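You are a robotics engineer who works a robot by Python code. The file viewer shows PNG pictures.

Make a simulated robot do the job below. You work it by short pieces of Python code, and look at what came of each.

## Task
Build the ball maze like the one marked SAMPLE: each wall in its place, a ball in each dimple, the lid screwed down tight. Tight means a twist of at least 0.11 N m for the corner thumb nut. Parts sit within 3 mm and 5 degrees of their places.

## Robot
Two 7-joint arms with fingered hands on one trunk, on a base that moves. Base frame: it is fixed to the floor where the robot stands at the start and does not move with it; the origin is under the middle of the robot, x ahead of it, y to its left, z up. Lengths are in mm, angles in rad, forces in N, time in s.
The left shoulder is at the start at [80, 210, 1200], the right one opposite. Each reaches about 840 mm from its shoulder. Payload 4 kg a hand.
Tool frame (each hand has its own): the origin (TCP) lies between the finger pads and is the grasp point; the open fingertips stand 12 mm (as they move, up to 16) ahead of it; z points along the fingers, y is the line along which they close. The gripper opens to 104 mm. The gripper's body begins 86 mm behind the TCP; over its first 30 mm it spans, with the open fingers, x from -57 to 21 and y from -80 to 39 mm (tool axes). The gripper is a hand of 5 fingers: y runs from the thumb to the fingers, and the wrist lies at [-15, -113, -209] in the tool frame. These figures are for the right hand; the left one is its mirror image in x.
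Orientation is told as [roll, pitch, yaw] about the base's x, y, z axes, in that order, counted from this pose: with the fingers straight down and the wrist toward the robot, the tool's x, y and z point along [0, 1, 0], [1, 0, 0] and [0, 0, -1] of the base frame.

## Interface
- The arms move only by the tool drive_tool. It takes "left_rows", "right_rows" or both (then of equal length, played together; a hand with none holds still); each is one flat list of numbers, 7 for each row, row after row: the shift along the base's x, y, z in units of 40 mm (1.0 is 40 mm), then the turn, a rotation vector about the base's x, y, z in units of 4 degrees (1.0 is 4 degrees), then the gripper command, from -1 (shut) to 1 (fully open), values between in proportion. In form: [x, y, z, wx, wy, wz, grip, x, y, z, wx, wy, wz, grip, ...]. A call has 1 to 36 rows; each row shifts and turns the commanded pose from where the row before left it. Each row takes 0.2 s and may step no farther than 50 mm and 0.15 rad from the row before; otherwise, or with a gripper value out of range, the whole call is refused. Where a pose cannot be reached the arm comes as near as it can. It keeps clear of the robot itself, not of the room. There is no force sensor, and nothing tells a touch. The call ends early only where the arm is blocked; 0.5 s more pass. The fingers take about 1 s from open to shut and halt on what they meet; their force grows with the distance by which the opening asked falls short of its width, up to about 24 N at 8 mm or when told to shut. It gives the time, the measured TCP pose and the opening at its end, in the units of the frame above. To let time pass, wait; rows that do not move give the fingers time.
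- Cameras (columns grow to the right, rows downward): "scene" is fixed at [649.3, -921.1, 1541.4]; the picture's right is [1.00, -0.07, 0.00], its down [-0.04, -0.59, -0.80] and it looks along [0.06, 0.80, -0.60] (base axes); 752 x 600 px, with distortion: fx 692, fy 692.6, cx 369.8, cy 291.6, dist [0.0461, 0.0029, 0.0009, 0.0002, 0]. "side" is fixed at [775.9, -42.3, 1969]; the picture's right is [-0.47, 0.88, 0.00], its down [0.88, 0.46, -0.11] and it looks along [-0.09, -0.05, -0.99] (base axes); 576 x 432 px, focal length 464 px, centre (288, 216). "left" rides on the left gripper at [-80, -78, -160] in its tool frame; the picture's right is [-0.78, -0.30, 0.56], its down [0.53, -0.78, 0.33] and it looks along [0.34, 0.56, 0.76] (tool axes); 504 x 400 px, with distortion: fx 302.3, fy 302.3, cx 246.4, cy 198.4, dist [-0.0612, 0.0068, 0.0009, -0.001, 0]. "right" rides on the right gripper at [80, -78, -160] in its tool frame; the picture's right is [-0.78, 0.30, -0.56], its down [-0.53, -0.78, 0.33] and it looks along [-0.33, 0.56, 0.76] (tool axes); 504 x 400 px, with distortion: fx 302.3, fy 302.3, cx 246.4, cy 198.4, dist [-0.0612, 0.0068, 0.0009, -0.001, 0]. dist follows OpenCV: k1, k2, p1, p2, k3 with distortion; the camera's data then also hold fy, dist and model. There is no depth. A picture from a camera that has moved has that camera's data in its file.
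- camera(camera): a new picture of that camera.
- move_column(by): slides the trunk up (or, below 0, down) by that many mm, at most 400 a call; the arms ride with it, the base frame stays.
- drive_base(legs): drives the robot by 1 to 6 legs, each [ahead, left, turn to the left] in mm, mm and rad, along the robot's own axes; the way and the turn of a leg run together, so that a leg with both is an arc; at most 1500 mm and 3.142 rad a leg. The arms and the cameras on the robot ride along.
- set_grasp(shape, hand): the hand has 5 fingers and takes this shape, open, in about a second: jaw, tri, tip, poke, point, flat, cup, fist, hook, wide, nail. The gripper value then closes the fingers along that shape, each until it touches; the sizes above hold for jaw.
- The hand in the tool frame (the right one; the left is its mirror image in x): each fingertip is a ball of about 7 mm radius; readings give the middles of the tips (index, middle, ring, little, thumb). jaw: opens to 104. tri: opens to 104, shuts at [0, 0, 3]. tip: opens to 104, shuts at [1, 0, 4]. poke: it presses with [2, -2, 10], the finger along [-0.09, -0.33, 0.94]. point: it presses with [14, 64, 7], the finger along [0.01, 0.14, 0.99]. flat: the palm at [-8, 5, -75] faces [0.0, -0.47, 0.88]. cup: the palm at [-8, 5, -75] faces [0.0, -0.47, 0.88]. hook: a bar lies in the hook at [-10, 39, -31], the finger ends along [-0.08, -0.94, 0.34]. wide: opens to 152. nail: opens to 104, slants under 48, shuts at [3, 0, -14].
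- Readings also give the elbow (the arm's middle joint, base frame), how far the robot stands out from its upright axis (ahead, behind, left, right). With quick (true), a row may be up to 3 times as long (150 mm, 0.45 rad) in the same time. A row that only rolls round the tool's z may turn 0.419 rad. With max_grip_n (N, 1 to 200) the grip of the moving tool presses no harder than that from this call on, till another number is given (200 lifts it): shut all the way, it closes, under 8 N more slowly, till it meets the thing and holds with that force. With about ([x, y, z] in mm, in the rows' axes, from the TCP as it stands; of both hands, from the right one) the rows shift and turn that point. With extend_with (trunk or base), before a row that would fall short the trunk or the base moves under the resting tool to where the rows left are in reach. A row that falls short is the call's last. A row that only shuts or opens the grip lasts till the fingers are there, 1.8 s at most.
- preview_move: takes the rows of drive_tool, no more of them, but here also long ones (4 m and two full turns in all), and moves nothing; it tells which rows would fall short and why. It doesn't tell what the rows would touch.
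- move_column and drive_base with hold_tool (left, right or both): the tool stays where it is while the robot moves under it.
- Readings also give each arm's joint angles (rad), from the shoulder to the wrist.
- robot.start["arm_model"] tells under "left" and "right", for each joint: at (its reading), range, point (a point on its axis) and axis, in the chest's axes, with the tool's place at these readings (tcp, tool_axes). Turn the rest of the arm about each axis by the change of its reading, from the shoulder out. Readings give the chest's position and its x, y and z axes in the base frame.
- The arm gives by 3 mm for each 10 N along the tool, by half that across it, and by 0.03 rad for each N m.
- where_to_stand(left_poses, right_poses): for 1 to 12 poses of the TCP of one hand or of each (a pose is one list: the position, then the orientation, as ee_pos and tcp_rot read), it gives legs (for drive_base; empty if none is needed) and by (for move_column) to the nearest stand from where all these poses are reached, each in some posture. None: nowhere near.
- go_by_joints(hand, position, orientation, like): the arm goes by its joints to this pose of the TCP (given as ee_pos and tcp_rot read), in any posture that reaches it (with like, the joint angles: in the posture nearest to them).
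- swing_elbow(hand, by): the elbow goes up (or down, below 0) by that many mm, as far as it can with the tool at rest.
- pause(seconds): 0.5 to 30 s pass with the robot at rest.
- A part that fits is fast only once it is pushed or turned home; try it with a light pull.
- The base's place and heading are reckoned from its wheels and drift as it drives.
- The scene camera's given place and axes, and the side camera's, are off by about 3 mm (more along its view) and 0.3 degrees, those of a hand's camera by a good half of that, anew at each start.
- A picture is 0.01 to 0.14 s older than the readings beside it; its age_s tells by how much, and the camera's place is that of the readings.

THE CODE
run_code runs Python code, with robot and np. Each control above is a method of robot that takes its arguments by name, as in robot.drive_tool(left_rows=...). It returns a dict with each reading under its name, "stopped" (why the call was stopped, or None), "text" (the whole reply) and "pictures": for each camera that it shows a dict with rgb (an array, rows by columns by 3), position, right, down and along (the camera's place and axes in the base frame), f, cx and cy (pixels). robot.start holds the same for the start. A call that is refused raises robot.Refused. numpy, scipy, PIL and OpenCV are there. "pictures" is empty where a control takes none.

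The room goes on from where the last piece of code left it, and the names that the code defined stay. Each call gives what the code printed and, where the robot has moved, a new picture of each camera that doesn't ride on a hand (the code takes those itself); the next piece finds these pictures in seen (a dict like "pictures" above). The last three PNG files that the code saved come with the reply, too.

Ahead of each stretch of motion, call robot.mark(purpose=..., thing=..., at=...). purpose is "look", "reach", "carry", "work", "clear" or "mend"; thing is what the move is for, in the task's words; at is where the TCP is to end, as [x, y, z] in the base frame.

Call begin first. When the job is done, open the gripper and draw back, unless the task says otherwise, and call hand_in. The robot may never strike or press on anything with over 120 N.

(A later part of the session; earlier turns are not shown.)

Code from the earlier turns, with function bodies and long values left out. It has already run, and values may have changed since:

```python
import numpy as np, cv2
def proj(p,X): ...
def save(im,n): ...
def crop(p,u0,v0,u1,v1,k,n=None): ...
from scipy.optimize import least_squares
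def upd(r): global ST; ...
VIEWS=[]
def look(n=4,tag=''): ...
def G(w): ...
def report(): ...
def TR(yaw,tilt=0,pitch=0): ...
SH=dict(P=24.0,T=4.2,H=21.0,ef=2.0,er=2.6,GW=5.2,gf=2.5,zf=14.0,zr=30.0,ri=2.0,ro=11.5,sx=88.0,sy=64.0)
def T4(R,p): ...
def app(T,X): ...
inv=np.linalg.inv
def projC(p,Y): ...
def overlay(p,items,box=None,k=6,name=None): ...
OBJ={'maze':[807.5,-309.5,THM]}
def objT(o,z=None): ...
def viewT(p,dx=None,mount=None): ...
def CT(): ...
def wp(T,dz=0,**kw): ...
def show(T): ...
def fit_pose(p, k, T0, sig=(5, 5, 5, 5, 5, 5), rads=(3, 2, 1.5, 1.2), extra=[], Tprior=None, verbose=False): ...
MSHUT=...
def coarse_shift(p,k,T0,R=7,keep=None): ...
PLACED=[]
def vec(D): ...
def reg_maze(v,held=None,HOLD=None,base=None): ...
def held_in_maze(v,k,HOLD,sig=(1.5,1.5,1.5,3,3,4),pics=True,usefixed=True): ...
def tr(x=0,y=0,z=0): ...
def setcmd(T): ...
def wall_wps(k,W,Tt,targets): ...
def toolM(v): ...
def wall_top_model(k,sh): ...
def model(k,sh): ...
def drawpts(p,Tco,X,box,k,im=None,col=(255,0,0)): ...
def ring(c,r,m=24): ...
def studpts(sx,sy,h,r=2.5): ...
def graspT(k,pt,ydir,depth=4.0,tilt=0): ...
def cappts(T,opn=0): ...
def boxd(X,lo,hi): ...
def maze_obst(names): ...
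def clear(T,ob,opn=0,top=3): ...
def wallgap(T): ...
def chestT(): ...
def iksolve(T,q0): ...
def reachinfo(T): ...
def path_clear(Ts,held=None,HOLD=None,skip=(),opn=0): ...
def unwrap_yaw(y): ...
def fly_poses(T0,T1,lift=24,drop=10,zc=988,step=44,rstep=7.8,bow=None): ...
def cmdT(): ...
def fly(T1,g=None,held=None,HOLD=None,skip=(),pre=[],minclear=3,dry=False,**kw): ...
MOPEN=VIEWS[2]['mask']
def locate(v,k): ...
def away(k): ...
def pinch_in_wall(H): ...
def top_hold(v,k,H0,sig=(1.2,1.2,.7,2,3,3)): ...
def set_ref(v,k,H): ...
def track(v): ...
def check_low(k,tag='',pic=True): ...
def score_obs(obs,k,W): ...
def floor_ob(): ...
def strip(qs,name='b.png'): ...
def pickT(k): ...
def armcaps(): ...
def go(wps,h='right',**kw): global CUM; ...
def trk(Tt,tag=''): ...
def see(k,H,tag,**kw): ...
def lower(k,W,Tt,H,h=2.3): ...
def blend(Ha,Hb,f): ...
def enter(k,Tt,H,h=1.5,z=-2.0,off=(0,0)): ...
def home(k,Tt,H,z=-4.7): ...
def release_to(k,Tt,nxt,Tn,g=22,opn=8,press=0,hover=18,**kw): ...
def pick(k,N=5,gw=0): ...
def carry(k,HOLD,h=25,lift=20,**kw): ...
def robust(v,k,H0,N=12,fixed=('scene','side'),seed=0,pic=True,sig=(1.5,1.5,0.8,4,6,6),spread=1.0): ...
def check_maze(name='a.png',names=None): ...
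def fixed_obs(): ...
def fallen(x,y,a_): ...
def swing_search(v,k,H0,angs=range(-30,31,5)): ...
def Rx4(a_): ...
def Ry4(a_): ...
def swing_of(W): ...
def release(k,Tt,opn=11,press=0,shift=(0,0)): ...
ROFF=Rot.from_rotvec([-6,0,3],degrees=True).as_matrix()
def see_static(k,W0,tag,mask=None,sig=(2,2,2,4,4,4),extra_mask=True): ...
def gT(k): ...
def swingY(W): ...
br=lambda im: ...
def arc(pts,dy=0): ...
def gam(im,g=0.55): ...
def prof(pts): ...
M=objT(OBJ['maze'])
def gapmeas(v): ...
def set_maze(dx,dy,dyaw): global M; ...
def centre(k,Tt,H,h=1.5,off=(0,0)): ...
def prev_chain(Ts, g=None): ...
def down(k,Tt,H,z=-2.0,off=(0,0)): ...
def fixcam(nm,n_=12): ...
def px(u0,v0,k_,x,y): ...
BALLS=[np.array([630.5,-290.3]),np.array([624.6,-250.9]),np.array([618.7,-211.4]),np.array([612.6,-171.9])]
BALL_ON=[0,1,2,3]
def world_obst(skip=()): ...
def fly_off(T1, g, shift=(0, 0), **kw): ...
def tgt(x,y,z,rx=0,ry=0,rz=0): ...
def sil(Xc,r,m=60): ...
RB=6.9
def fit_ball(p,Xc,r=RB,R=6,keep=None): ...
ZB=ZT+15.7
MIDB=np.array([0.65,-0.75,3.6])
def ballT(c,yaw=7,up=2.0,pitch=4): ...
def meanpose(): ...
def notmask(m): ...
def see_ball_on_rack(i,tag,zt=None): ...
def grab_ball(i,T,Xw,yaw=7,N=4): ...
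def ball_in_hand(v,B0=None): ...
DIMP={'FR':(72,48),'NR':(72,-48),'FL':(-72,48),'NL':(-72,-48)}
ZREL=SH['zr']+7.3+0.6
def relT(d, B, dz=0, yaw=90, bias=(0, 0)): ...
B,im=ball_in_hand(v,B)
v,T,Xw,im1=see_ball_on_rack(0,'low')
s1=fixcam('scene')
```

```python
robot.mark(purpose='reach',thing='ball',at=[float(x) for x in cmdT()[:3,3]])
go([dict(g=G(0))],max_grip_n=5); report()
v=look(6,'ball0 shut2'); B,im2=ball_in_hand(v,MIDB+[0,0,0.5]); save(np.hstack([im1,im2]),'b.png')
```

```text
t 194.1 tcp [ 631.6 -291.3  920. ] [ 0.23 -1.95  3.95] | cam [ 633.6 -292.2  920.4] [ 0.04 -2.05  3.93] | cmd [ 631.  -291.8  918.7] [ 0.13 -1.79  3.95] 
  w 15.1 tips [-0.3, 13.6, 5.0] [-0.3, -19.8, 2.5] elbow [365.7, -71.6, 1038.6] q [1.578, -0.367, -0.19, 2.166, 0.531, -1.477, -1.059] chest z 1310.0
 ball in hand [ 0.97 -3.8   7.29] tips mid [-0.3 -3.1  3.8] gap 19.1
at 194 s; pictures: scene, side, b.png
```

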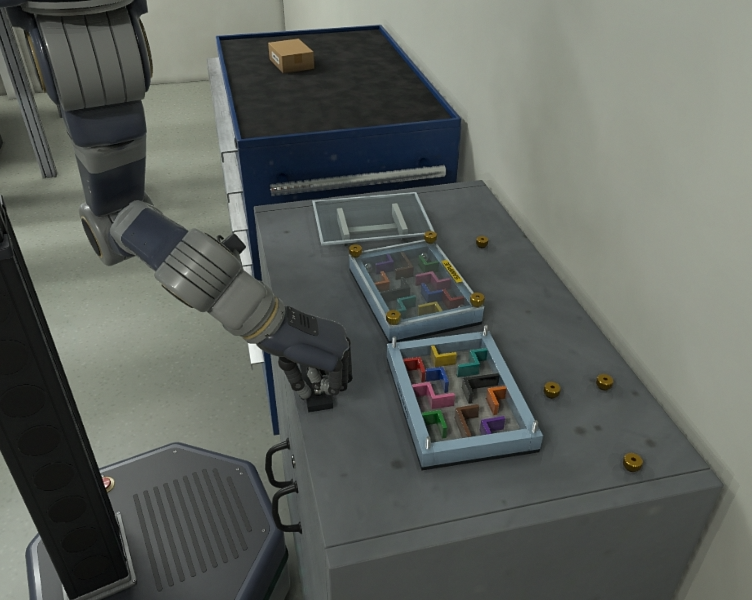

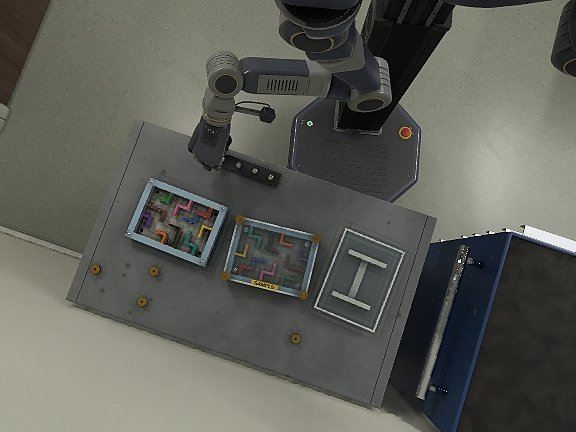

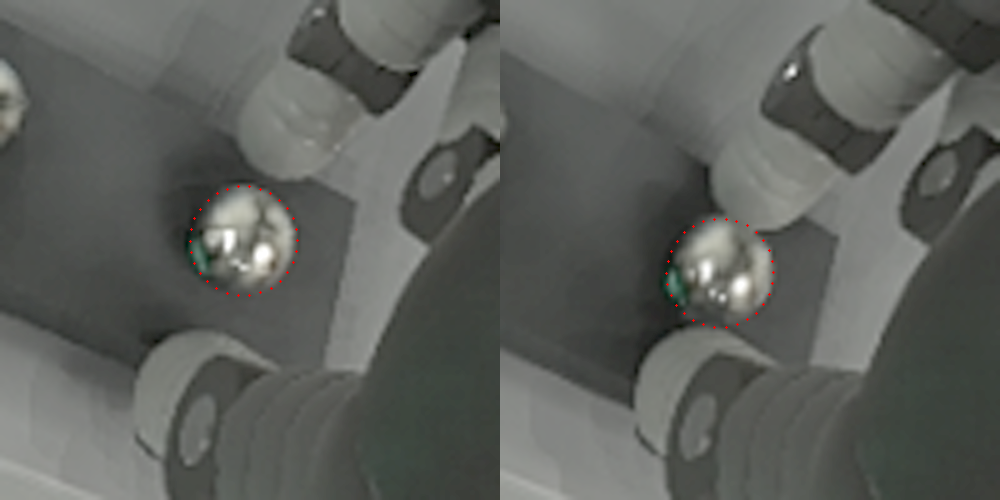

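```python
robot.mark(purpose='mend',thing='ball',at=[float(x) for x in cmdT()[:3,3]+[-2,0,1.3]])
T=cmdT(); d=T[:3,:3]@np.array([0.6,-1.5,0]); d[2]=1.3
go([wp(tr(*d)@T),dict(),dict()]); report()
v=look(6,'ball0 shut3'); B,im2=ball_in_hand(v,MIDB+[0,-1.5,1.5]); s1=fixcam('scene'); save(np.hstack([im1,im2,gam(crop(s1,280,315,380,415,5))]),'b.png')
```

```text
t 195.4 tcp [ 630.4 -290.6  920.3] [ 0.11 -1.95  3.95] | cam [ 630.6 -292.4  920.7] [-0.09 -1.95  3.91] | cmd [ 629.5 -291.3  920. ] [ 0.13 -1.79  3.95] 
  w 12.0 tips [0.6, 11.0, 4.9] [0.3, -18.4, 2.3] elbow [365.5, -68.2, 1037.8] q [1.578, -0.37, -0.185, 2.169, 0.532, -1.478, -1.063] chest z 1310.0
 ball in hand [ 1.16 -3.87  6.91] tips mid [ 0.4 -3.7  3.6] gap 15.1
at 195 s; pictures: scene, side, b.png
```

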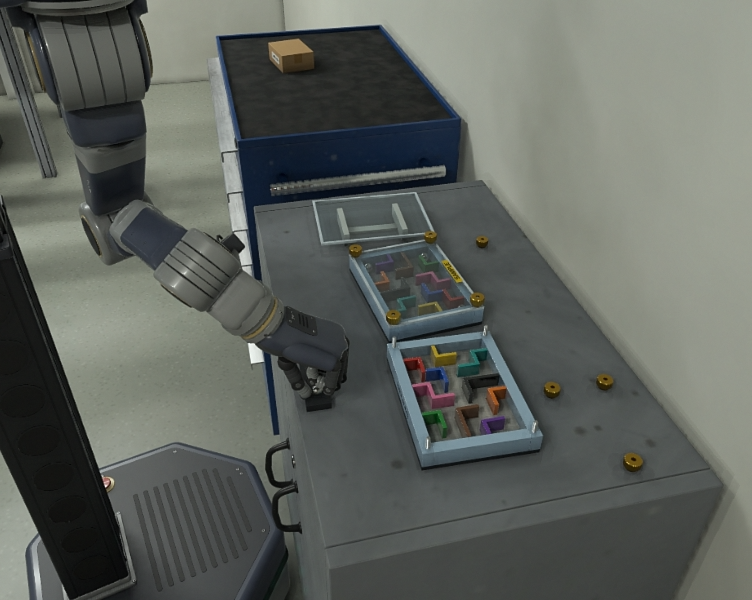

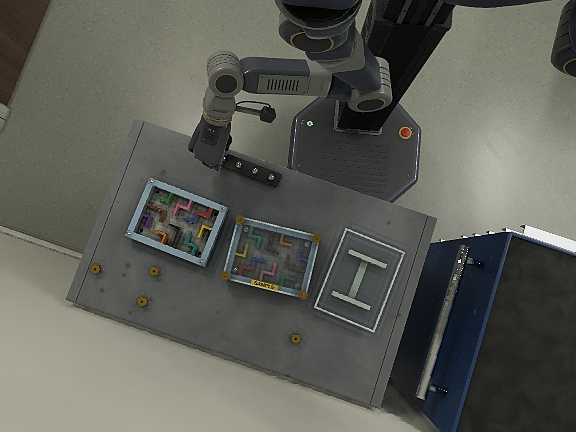

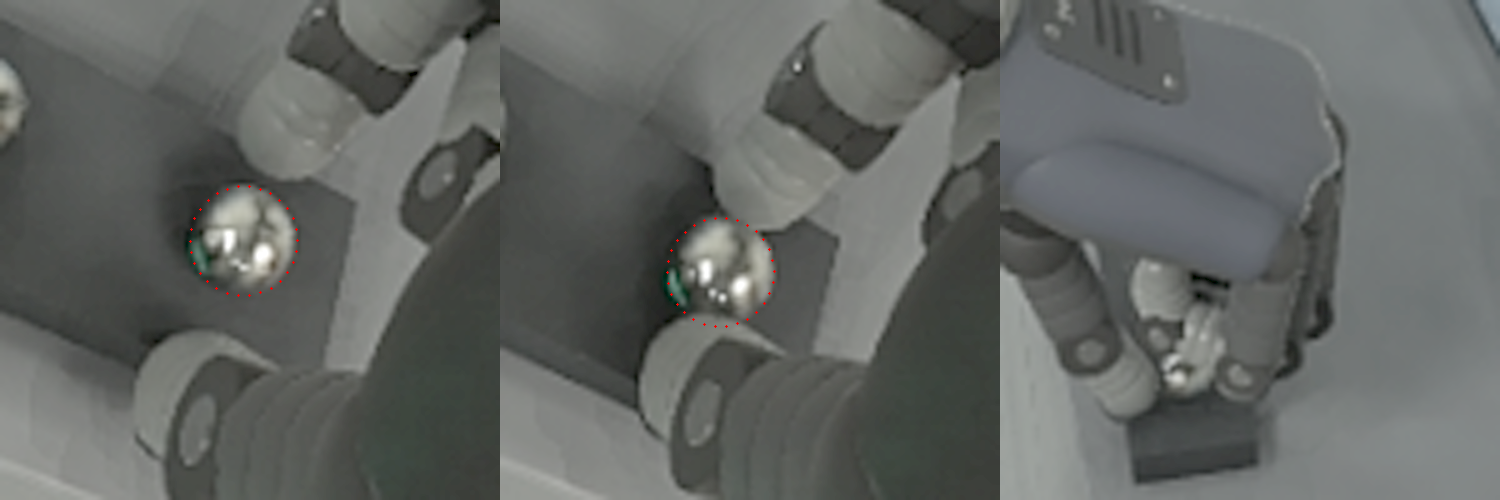

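```python
def rack_fit(q,guess,ids=(0,1,2,3),sp=40.0,pic=None):
    # guess: ball positions in the tool frame (rough); returns them from the 40 mm spacing and the level line
    q['dx']=np.zeros(6); Tc=inv(CT()); ds=[];ii=[]; im=None
    for i in ids:
        X=app(Tc,guess[i]); u=projC(q,X)
        if not(15<u[0]<490 and 15<u[1]<385): continue
        X=fit_ball(q,X,R=7); ds.append(X/np.linalg.norm(X)); ii.append(i); im=drawpts(q,np.eye(4),sil(X,RB,30),(0,110,300,300),4,im)
    Rw=(q['R']+viewT(q)[:3,:3]@CT()[:3,:3].T)/2
    def f(x):
        d=Rw.T@np.array([np.cos(x[3]),np.sin(x[3]),0]); Xs=app(Tc,x[:3]+np.outer(np.array(ii)*sp,d))
        return ((Xs/np.linalg.norm(Xs,axis=1)[:,None]-ds)*302).ravel()
    r_=least_squares(f,np.r_[guess[0],1.72]); print(q['tag'],ii,'ball0 in tool',r_.x[:3].round(2),'yaw',np.degrees(r_.x[3]).round(1),'rms',np.sqrt(np.mean(r_.fun**2)).round(2),'tips',q['tips'][[0,4]].tolist())
    return r_.x,im
ims=[]
for q in [z for z in VIEWS if z['tag'].startswith('ball')]:
    T=T4(q['R'],q['tcp']); gs=[app(inv(T),np.r_[b_,ZB]) for b_ in BALLS]
    try:
        x,im=rack_fit(q,gs,ids=(1,2,3) if q['tag'] in('ball lifted',) else (0,1,2,3)); print('   z of tcp',q['tcp'][2],'ball z',app(T,x[:3]).round(1))
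        for t_ in q['tips'][[0,4]]: im=drawpts(q,np.eye(4),sil(app(inv(CT()),t_),7.2,30),(0,110,300,300),4,im,col=(0,255,255))
        ims.append(im)
    except Exception as ex: print(q['tag'],ex)
save(gam(np.vstack([ims[1],ims[-1]])),'a.png')
```

```text
ball0 hover [0, 1, 2, 3] ball0 in tool [-1.07  0.74 23.38] yaw 98.8 rms 0.14 tips [[-0.1, 21.1, 4.3], [-0.9, -21.6, 3.0]]
   z of tcp 939.0 ball z [ 630.  -289.9  915.7]
ball0 at [0, 1, 2, 3] ball0 in tool [ 1.44 -1.38  6.38] yaw 98.9 rms 0.27 tips [[-0.1, 21.1, 4.3], [-0.9, -21.6, 3.0]]
   z of tcp 922.4 ball z [ 629.2 -289.9  916. ]
ball0 shut [0, 1, 2, 3] ball0 in tool [ 1.28 -0.46  6.24] yaw 99.4 rms 0.28 tips [[0.6, 11.7, 4.8], [-0.6, -11.7, 2.6]]
   z of tcp 922.9 ball z [ 630.3 -290.   916.6]
ball lifted [1, 2, 3] ball0 in tool [ 2.15  0.24 14.87] yaw 99.4 rms 0.19 tips [[1.4, 6.4, 3.3], [0.8, -6.0, 1.2]]
   z of tcp 928.6 ball z [ 631.3 -289.3  913.8]
ball0 low [0, 1, 2, 3] ball0 in tool [ 1.97 -0.29  2.78] yaw 99.3 rms 0.32 tips [[0.7, 19.1, 3.7], [-0.3, -19.8, 2.5]]
   z of tcp 920.0 ball z [ 631.2 -289.8  917.2]
ball0 shut2 [0, 1, 2, 3] ball0 in tool [ 2.65 -4.99  4.36] yaw 97.1 rms 0.32 tips [[-0.3, 13.6, 5.0], [-0.3, -19.8, 2.5]]
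   z of tcp 920.0 ball z [ 626.6 -289.   915.5]
ball0 shut3 [0, 1, 2, 3] ball0 in tool [ 2.74 -4.66  4.11] yaw 96.7 rms 0.31 tips [[0.6, 11.0, 4.9], [0.3, -18.4, 2.3]]
   z of tcp 920.3 ball z [ 625.7 -288.2  916. ]
at 195 s; pictures: a.png
```

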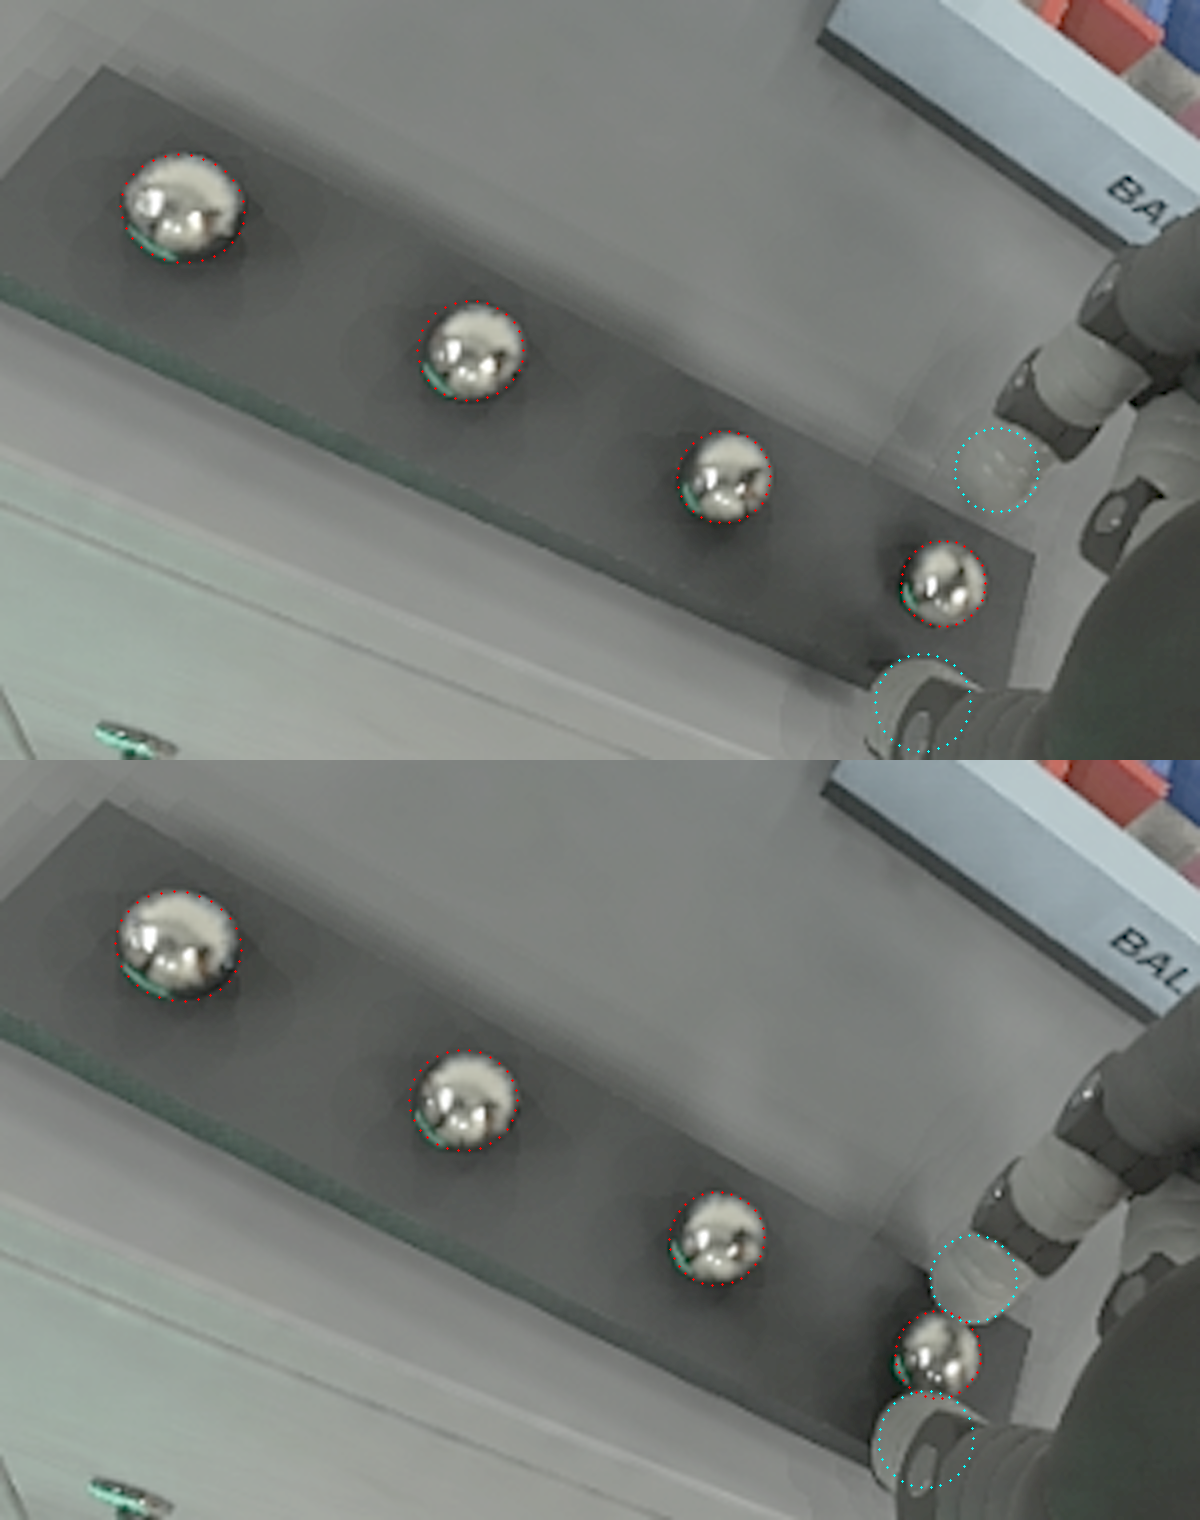

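```python
def rack_update(x,T):
    d=np.array([np.cos(x[3]),np.sin(x[3])]); b0=app(T,x[:3])[:2]
    for i in range(4): BALLS[i]=b0+40*i*d
T=meanpose(); rack_update(x,T); setcmd(T)
Bn=x[:3]; want=np.array([0.7,-0.75,5.9])
robot.mark(purpose='mend',thing='ball',at=[float(z) for z in app(T,Bn-want)])
T1=tr(*(T[:3,:3]@(Bn-want)))@T
go([wp(tr(0,0,T1[2,3]-T[2,3]+0.6)@T,g=G(22)),wp(T1)]); report()
def look_rack(tag,ids=None):
    q=look(6,tag); T=meanpose(); gs=[app(inv(T),np.r_[b_,ZB]) for b_ in BALLS]
    x,im=rack_fit(q,gs,ids=BALL_ON if ids is None else ids)
    for t_ in q['tips'][[0,4]]: im=drawpts(q,np.eye(4),sil(app(inv(CT()),t_),7.2,30),(0,110,300,300),4,im,col=(0,255,255))
    return q,T,x,gam(im[360:,760:])
BALL_ON.sort(); q,T,x,im1=look_rack('ball0 recentred'); save(im1,'b.png')
```

```text
t 196.3 tcp [ 626.3 -287.9  923.7] [ 0.11 -1.95  3.95] | cam [ 627.6 -288.7  923.2] [ 0.   -1.98  3.92] | cmd [ 626.4 -289.7  922.1] [ 0.01 -1.95  3.93] 
  w 21.7 tips [-0.5, 18.1, 4.2] [0.0, -18.7, 4.2] elbow [364.9, -66.0, 1040.7] q [1.578, -0.389, -0.173, 2.185, 0.538, -1.484, -1.075] chest z 1309.9
ball0 recentred [0, 1, 2, 3] ball0 in tool [ 1.   -1.64  5.57] yaw 96.6 rms 0.16 tips [[-0.5, 18.1, 4.2], [0.0, -18.7, 4.2]]
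at 196 s; pictures: scene, side, b.png
```

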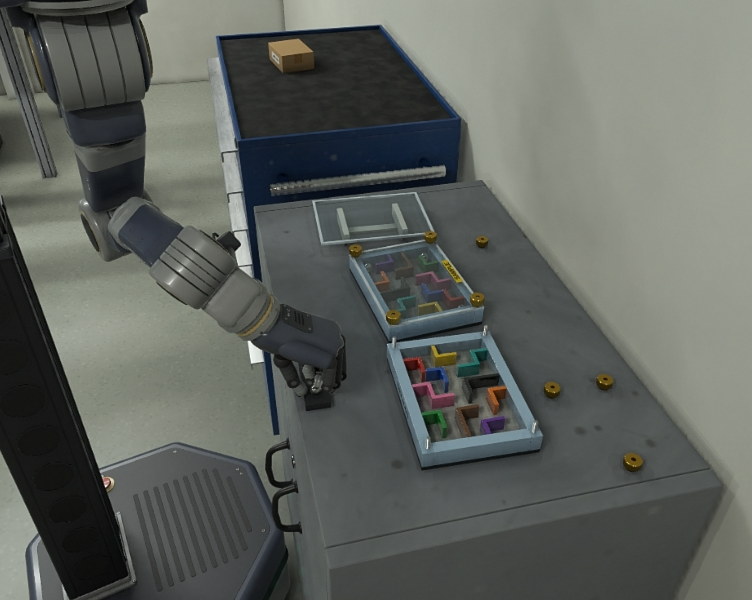

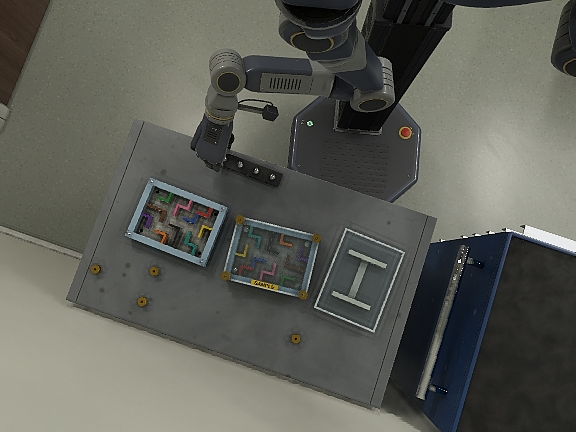

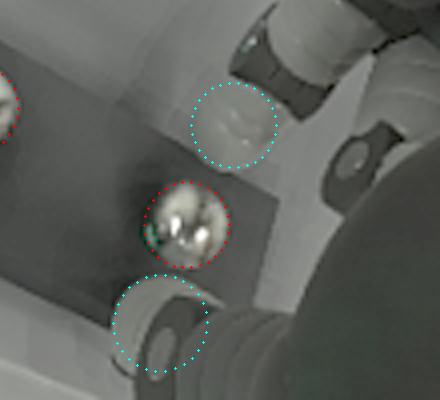

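```python
robot.mark(purpose='reach',thing='ball',at=[float(z) for z in cmdT()[:3,3]+[0,0,-3.5]])
go([dict(g=G(0))],max_grip_n=2); report()
q,T,x,im2=look_rack('ball0 shut4',ids=(1,2,3)); B,_=ball_in_hand(q,x[:3])
save(np.hstack([im1,im2]),'b.png')
```

```text
t 197.5 tcp [ 626.3 -288.1  924.1] [ 0.11 -1.95  3.95] | cam [ 627.5 -288.9  923.5] [ 0.01 -1.95  3.91] | cmd [ 626.4 -289.7  922.1] [ 0.01 -1.95  3.93] 
  w 8.4 tips [1.1, 10.3, 3.6] [0.4, -14.2, 3.3] elbow [365.7, -62.7, 1038.0] q [1.578, -0.387, -0.175, 2.187, 0.538, -1.485, -1.073] chest z 1310.0
ball0 shut4 [1, 2, 3] ball0 in tool [ 1.23 -1.83  6.88] yaw 96.4 rms 0.04 tips [[1.1, 10.3, 3.6], [0.4, -14.2, 3.3]]
 ball in hand [ 0.43 -2.21  6.74] tips mid [ 0.8 -1.9  3.4] gap 10.1
at 197 s; pictures: scene, side, b.png
```

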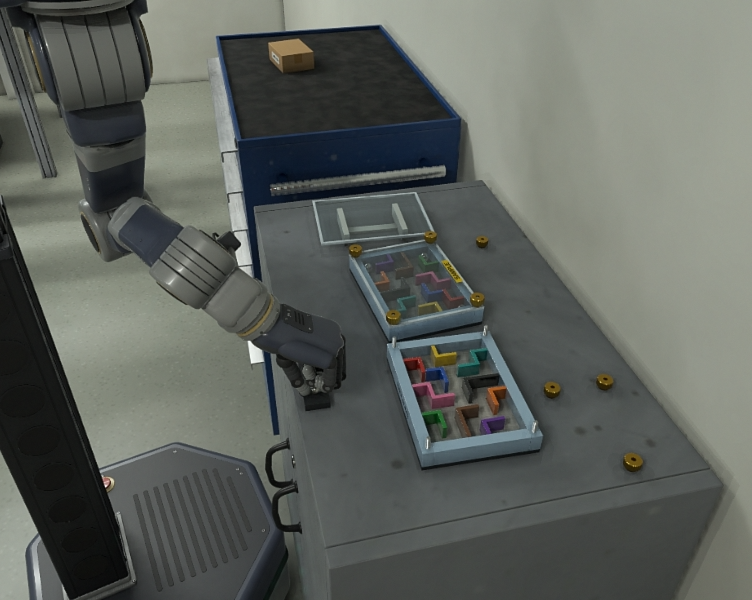

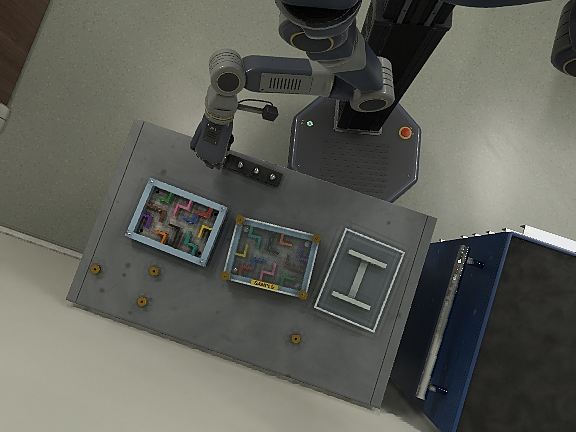

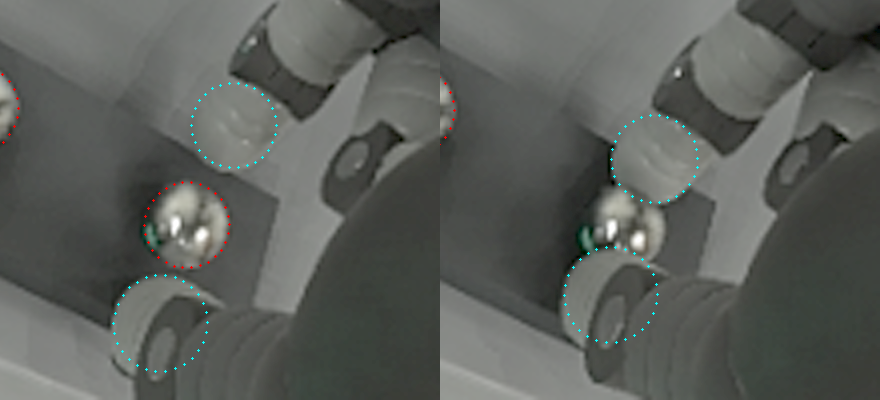

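```python
T0_=cmdT()
go([wp(T0_,-5.0,step=2.5)]); report()
q,T,x,im1=look_rack('ball0 pressed',ids=(1,2,3)); B,i1=ball_in_hand(q,x[:3])
robot.mark(purpose='carry',thing='ball',at=[float(z) for z in (M@relT('FR',B))[:3,3]])
go([wp(T0_,1.5,step=7)]); report()
q,T,x,im2=look_rack('ball0 test',ids=(1,2,3)); B,i2=ball_in_hand(q,B)
save(np.hstack([i1,i2]),'b.png')
```

```text
t 198.0 tcp [ 626.5 -288.   923.8] [-0.23 -2.01  3.9 ] | cam [ 627.3 -290.2  921.6] [-0.2  -1.99  3.83] | cmd [ 626.4 -289.7  917.1] [ 0.01 -1.95  3.93] 
  w 8.8 tips [1.1, 10.3, 3.6] [0.4, -14.2, 3.3] elbow [360.3, -61.1, 1041.9] q [1.574, -0.387, -0.175, 2.182, 0.534, -1.477, -1.073] chest z 1309.5
ball0 pressed [1, 2, 3] ball0 in tool [ 1.05 -0.87  7.63] yaw 96.8 rms 0.24 tips [[1.1, 10.3, 3.6], [0.4, -14.2, 3.3]]
 ball in hand [ 0.23 -1.49  7.09] tips mid [ 0.8 -1.9  3.4] gap 10.1
t 198.6 tcp [ 627.1 -290.1  923.5] [-0.   -1.78  3.9 ] | cam [ 627.4 -291.8  923. ] [-0.02 -1.85  3.87] | cmd [ 626.4 -289.7  923.6] [ 0.01 -1.95  3.93] 
  w 8.6 tips [1.1, 10.3, 3.6] [0.4, -14.2, 3.3] elbow [368.1, -65.4, 1036.1] q [1.573, -0.38, -0.173, 2.185, 0.536, -1.489, -1.066] chest z 1308.6
ball0 test [1, 2, 3] ball0 in tool [ 1.75 -1.82  6.76] yaw 96.9 rms 0.09 tips [[1.1, 10.3, 3.6], [0.4, -14.2, 3.3]]
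 ball in hand [ 0.39 -1.85  7.43] tips mid [ 0.8 -1.9  3.4] gap 10.1
at 199 s; pictures: scene, side, b.png
```

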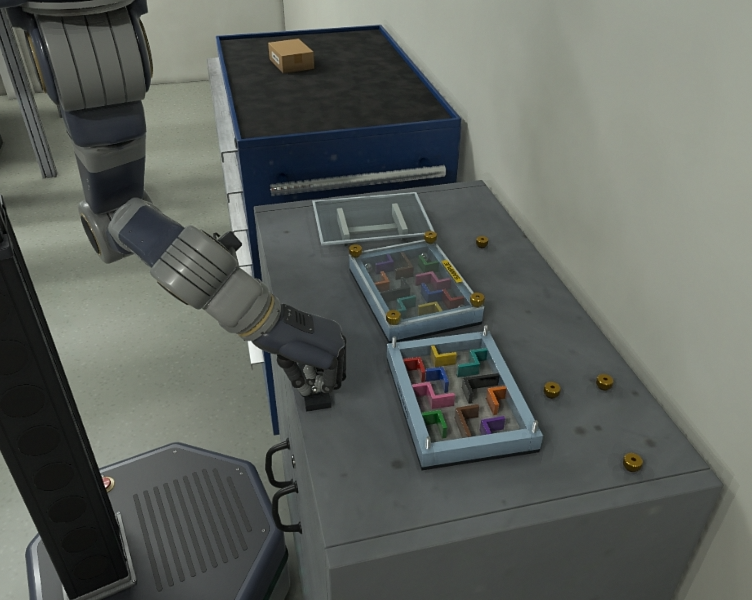

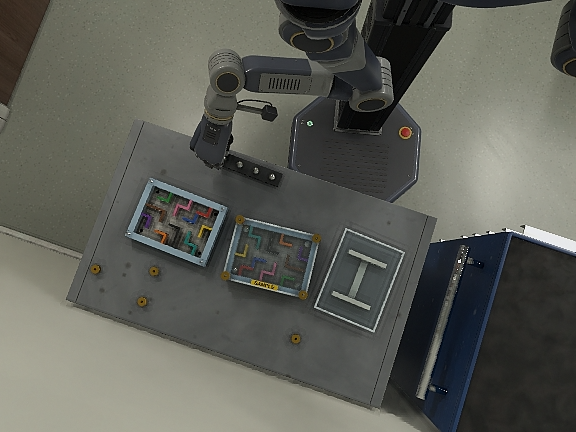

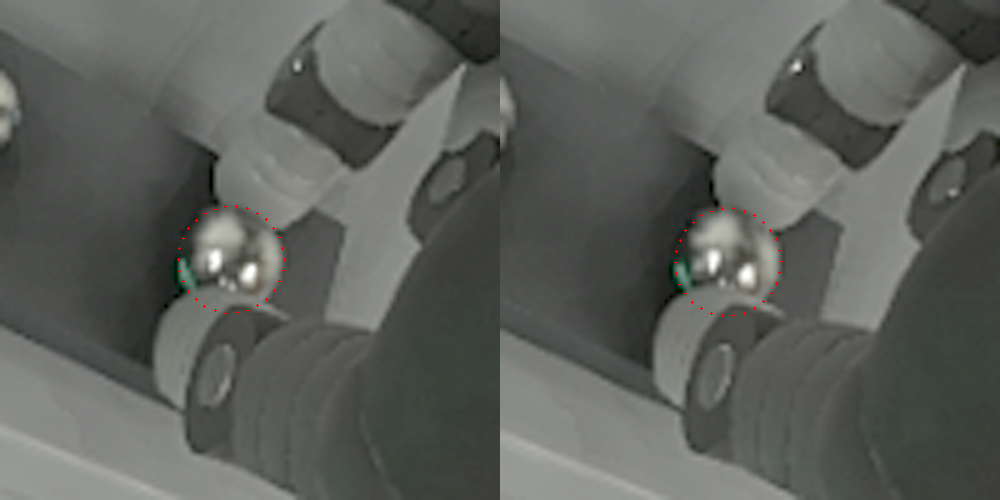

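```python
def stripb(qs,name='b.png',box=(205,222,275,297),k_=7):
    ims=[]
    for q in qs:
        im=gam(crop(q,*box,k_),.6)
        for x_ in range(0,600,70): cv2.line(im,(x_,0),(x_,600),(0,255,255),1); cv2.line(im,(0,x_),(600,x_),(0,255,255),1)
        cv2.putText(im,q['tag'],(5,20),0,.7,(255,255,0),2); ims.append(im)
    save(np.hstack(ims),name)
byt={q['tag']:q for q in VIEWS}
stripb([byt[t] for t in('ball0 shut','ball0 shut4','ball0 pressed','ball0 test')])
r=robot.camera(camera='right'); print(r['text'][:1500])
s1=fixcam('scene'); save(gam(crop(s1,290,355,350,415,14)),'a.png')
```

```text
taken
at 199 s; pictures: b.png, a.png
```

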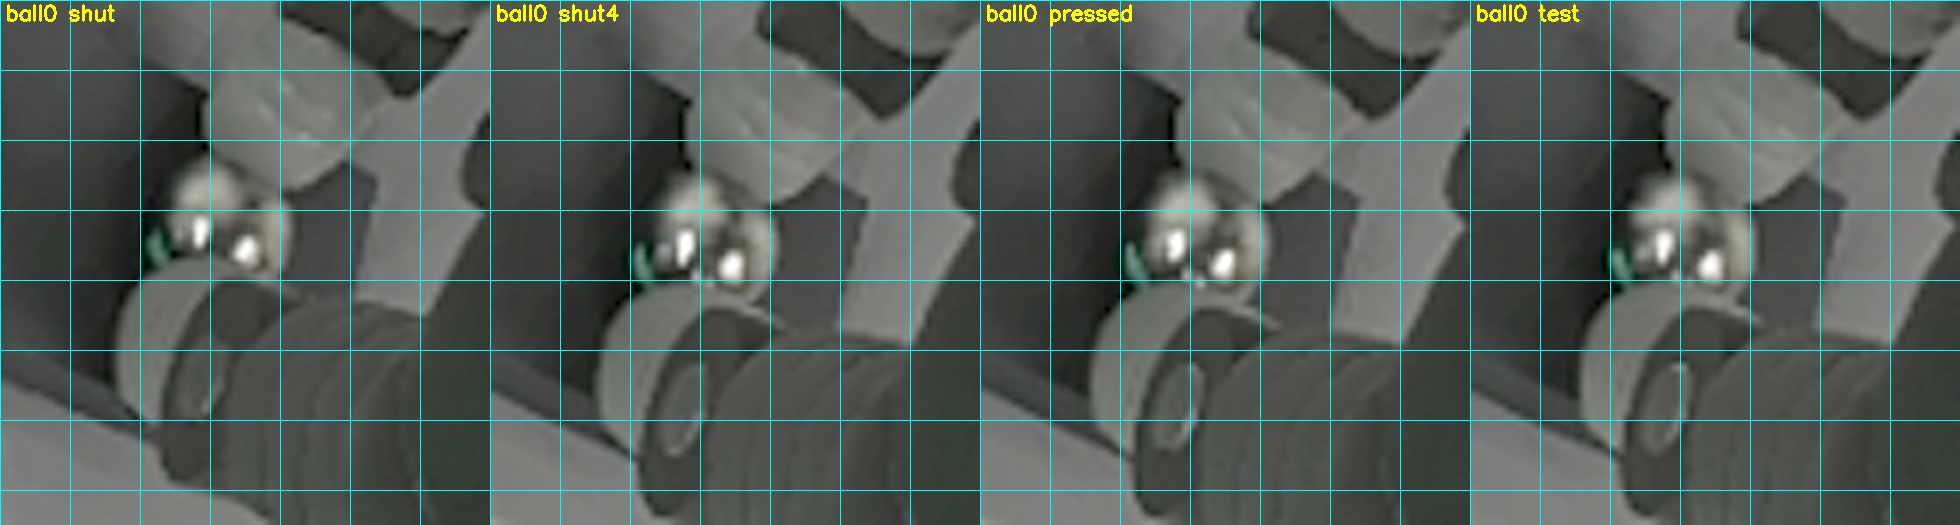

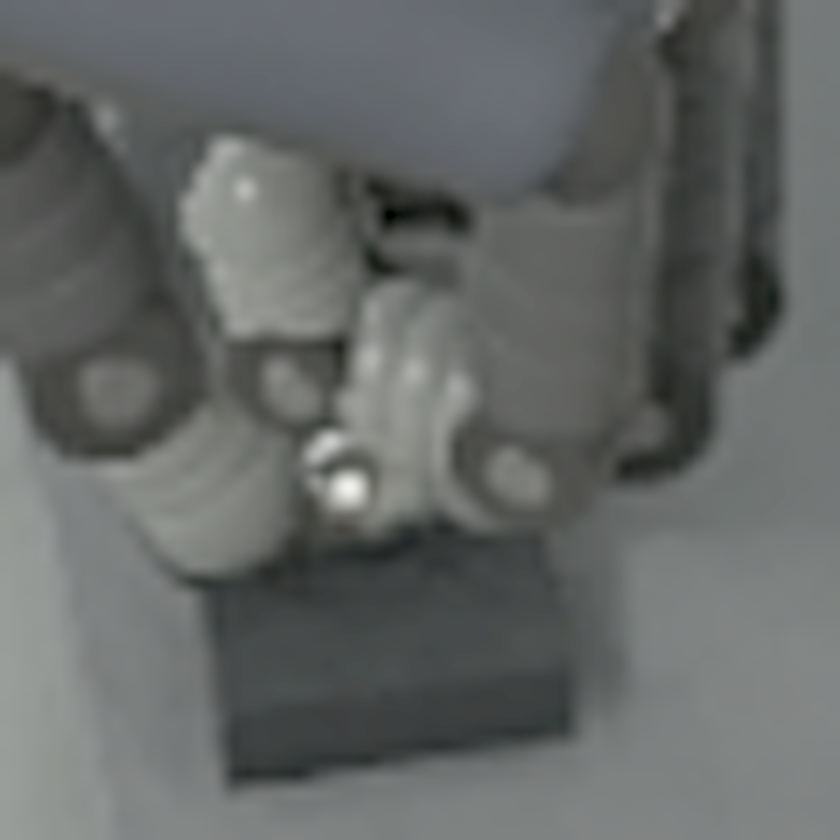

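```python
go([wp(cmdT(),3.0,step=7)]); report()
q,T,x,im2=look_rack('ball0 up3',ids=(1,2,3)); B,i2=ball_in_hand(q,B)
byt={q['tag']:q for q in VIEWS}
stripb([byt[t] for t in('ball0 shut4','ball0 test','ball0 up3')])
```

```text
t 199.0 tcp [ 627.4 -289.4  926.1] [-0.   -1.89  3.9 ] | cam [ 627.8 -289.9  927.3] [-0.07 -1.99  4.03] | cmd [ 626.4 -289.7  926.6] [ 0.01 -1.95  3.93] 
  w 8.6 tips [1.1, 10.3, 3.6] [0.4, -14.2, 3.3] elbow [364.8, -63.2, 1039.7] q [1.573, -0.377, -0.173, 2.194, 0.536, -1.496, -1.059] chest z 1309.4
ball0 up3 [1, 2, 3] ball0 in tool [ 2.01 -1.32 11.26] yaw 96.9 rms 0.16 tips [[1.1, 10.3, 3.6], [0.4, -14.2, 3.3]]
 ball in hand [ 0.52 -1.77  7.32] tips mid [ 0.8 -1.9  3.4] gap 10.1
at 199 s; pictures: scene, side, b.png
```

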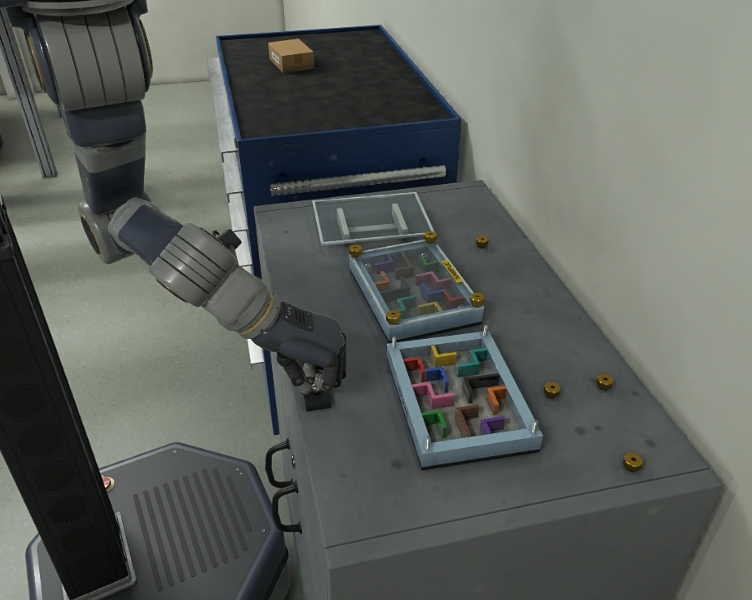

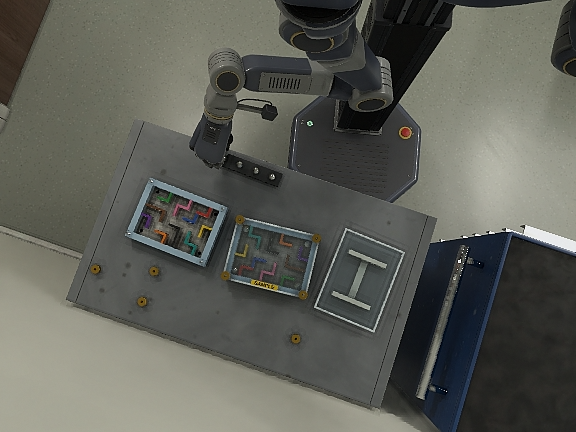

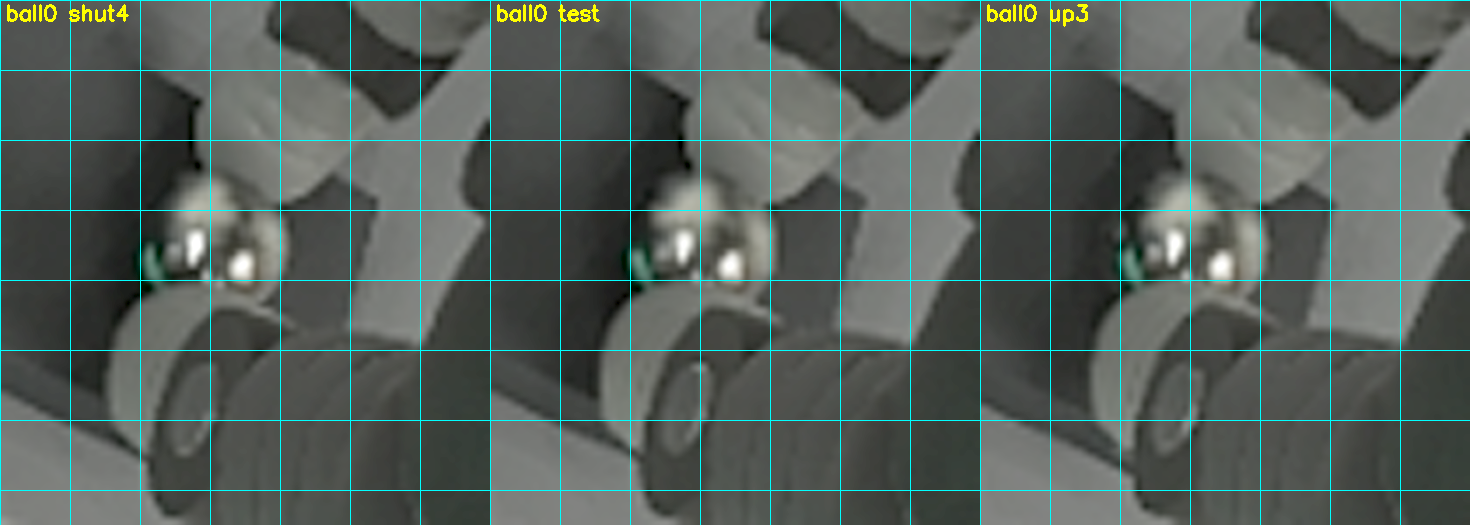

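```python
upd(robot.pause(seconds=3)); report()
q,T,x,im2=look_rack('ball0 wait',ids=(1,2,3)); B,i2=ball_in_hand(q,B)
byt={q['tag']:q for q in VIEWS}
stripb([byt[t] for t in('ball0 shut4','ball0 up3','ball0 wait')])
```

```text
t 202.0 tcp [ 627.2 -289.3  926. ] [-0.   -1.89  3.9 ] | cam [ 627.7 -289.8  927.1] [-0.04 -1.98  4.05] | cmd [ 626.4 -289.7  926.6] [ 0.01 -1.95  3.93] 
  w 8.6 tips [1.1, 10.3, 3.6] [0.4, -14.2, 3.3] elbow [364.8, -63.2, 1039.7] q [1.573, -0.377, -0.173, 2.194, 0.538, -1.497, -1.059] chest z 1309.4
ball0 wait [1, 2, 3] ball0 in tool [ 1.77 -1.96 10.77] yaw 96.9 rms 0.09 tips [[1.1, 10.3, 3.6], [0.4, -14.2, 3.3]]
 ball in hand [ 0.59 -1.7   7.13] tips mid [ 0.8 -1.9  3.4] gap 10.1
at 202 s; pictures: scene, side, b.png
```

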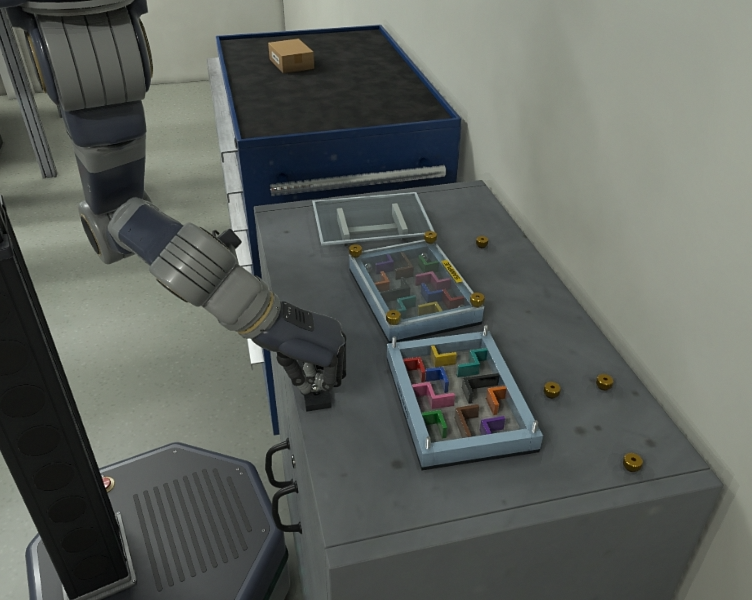

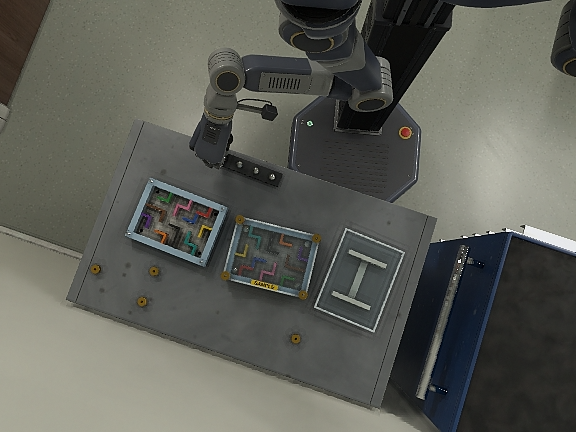

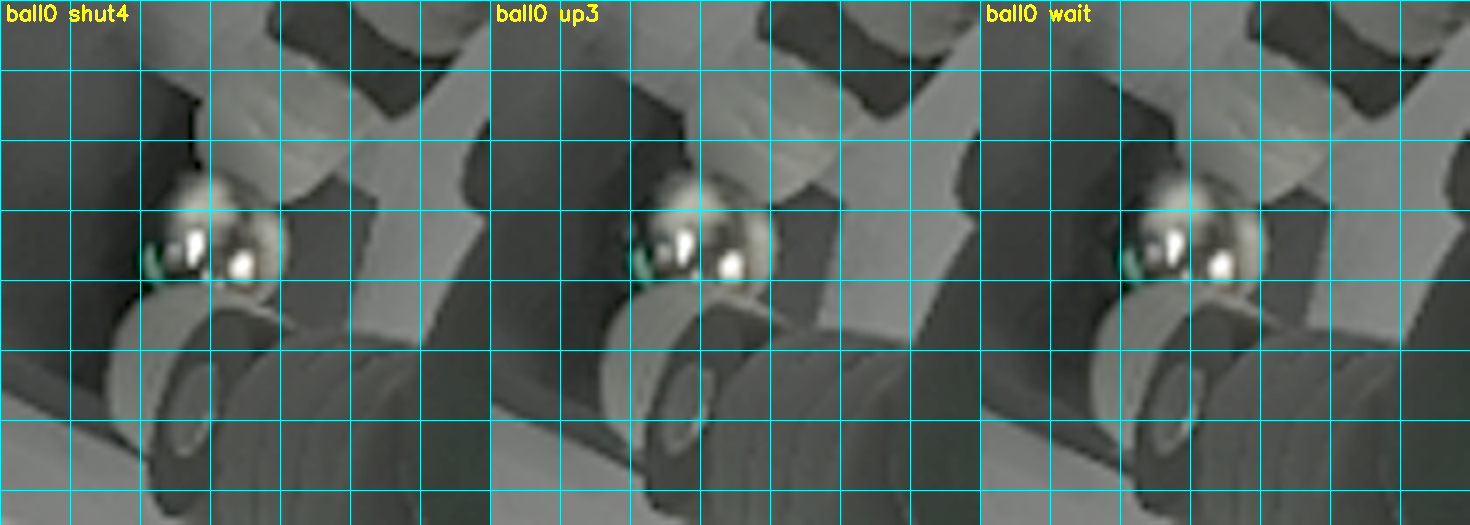

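```python
ZREL=SH['zr']+8.8
BALL_ON.remove(0); rack_update(x,T)
def see_over_dimple(d,B,tag):
    v=look(6,d+' '+tag); v['placed']=list(PLACED); v['dx']=np.zeros(6)
    m=np.zeros(MSHUT.shape,np.uint8); u=projC(v,app(inv(CT()),B)); cv2.circle(m,(int(u[0]),int(u[1])),16,1,-1)
    v['mask']=MSHUT|MOPEN|(m>0); T0=inv(viewT(v))@objT(OBJ['maze'])
    v['Tm']=fit_pose(v,'maze',coarse_shift(v,'maze',T0),sig=(5,5,3,.3,.3,1),Tprior=T0,verbose=True); Tt=toolM(v)
    B1,_=ball_in_hand(v,B); c=app(Tt,B1); print(' ball - dimple',(c-np.r_[DIMP[d],SH['zf']+5.6]).round(2),'tcp over rim',round(Tt[2,3]-SH['zr'],1))
    box=(170,190,300,320); im=overlay(v,[(v['Tm'],model('maze',SH))],box,5); im=drawpts(v,v['Tm'],ring(np.r_[DIMP[d],SH['zf']],4.1),box,5,im,col=(255,255,0)); im=drawpts(v,np.eye(4),sil(app(inv(CT()),B1),RB,30),box,5,im)
    s=fixcam('scene',6); uu=proj(s,app(M,c)).round().astype(int); b2=(uu[0]-25,uu[1]-25,uu[0]+25,uu[1]+25)
    im2=drawpts(s,np.eye(4),sil(app(inv(viewT(dict(s,dx=np.zeros(6))))@M,c),RB,24),b2,13)
    save(gam(np.hstack([im,im2]),.7),'b.png'); return Tt,B1
def carry_ball(d,B,dz=9):
    robot.mark(purpose='carry',thing='ball',at=[float(z) for z in (M@relT(d,B))[:3,3]])
    fly(M@relT(d,B,dz),lift=14,drop=10,zc=976,step=38,skip=('rack',)+tuple('ball%d'%i for i in range(4)))
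    return see_over_dimple(d,B,'hover')
Tt,B=carry_ball('FR',B)
```

```text
rows 11 clear [(5.8, 8, 'idxtip', 'stud'), (10.5, 8, 'idxtip', 'rim'), (13.0, 8, 'thumbtip', 'purple'), (30.8, 8, 'thumbtip', 'orange')]
t 204.7 tcp [ 861.1 -379.   950.5] [ 0.06 -1.83  3.55] | cam [ 863.7 -379.8  950.6] [ 0.1  -1.95  3.51] | cmd [ 860.9 -378.2  951.5] [-0.05 -2.    3.38] 
  w 0.0 tips [1.6, 4.8, 4.5] [-0.2, -7.7, 4.0] elbow [491.7, -286.4, 1036.3] q [1.255, 0.494, -0.405, 1.461, 0.522, -1.314, -0.49] chest z 1310.3
 fit maze n 474 mad 0.06 sd [0.26 0.23 0.44 0.15 0.17 0.09]
 ball in hand [-3.91 -2.99  5.49] tips mid [ 0.7 -1.5  4.2] gap -1.8
 ball - dimple [ 5.54  0.2  26.94] tcp over rim 20.4
at 207 s; pictures: scene, side, b.png
```

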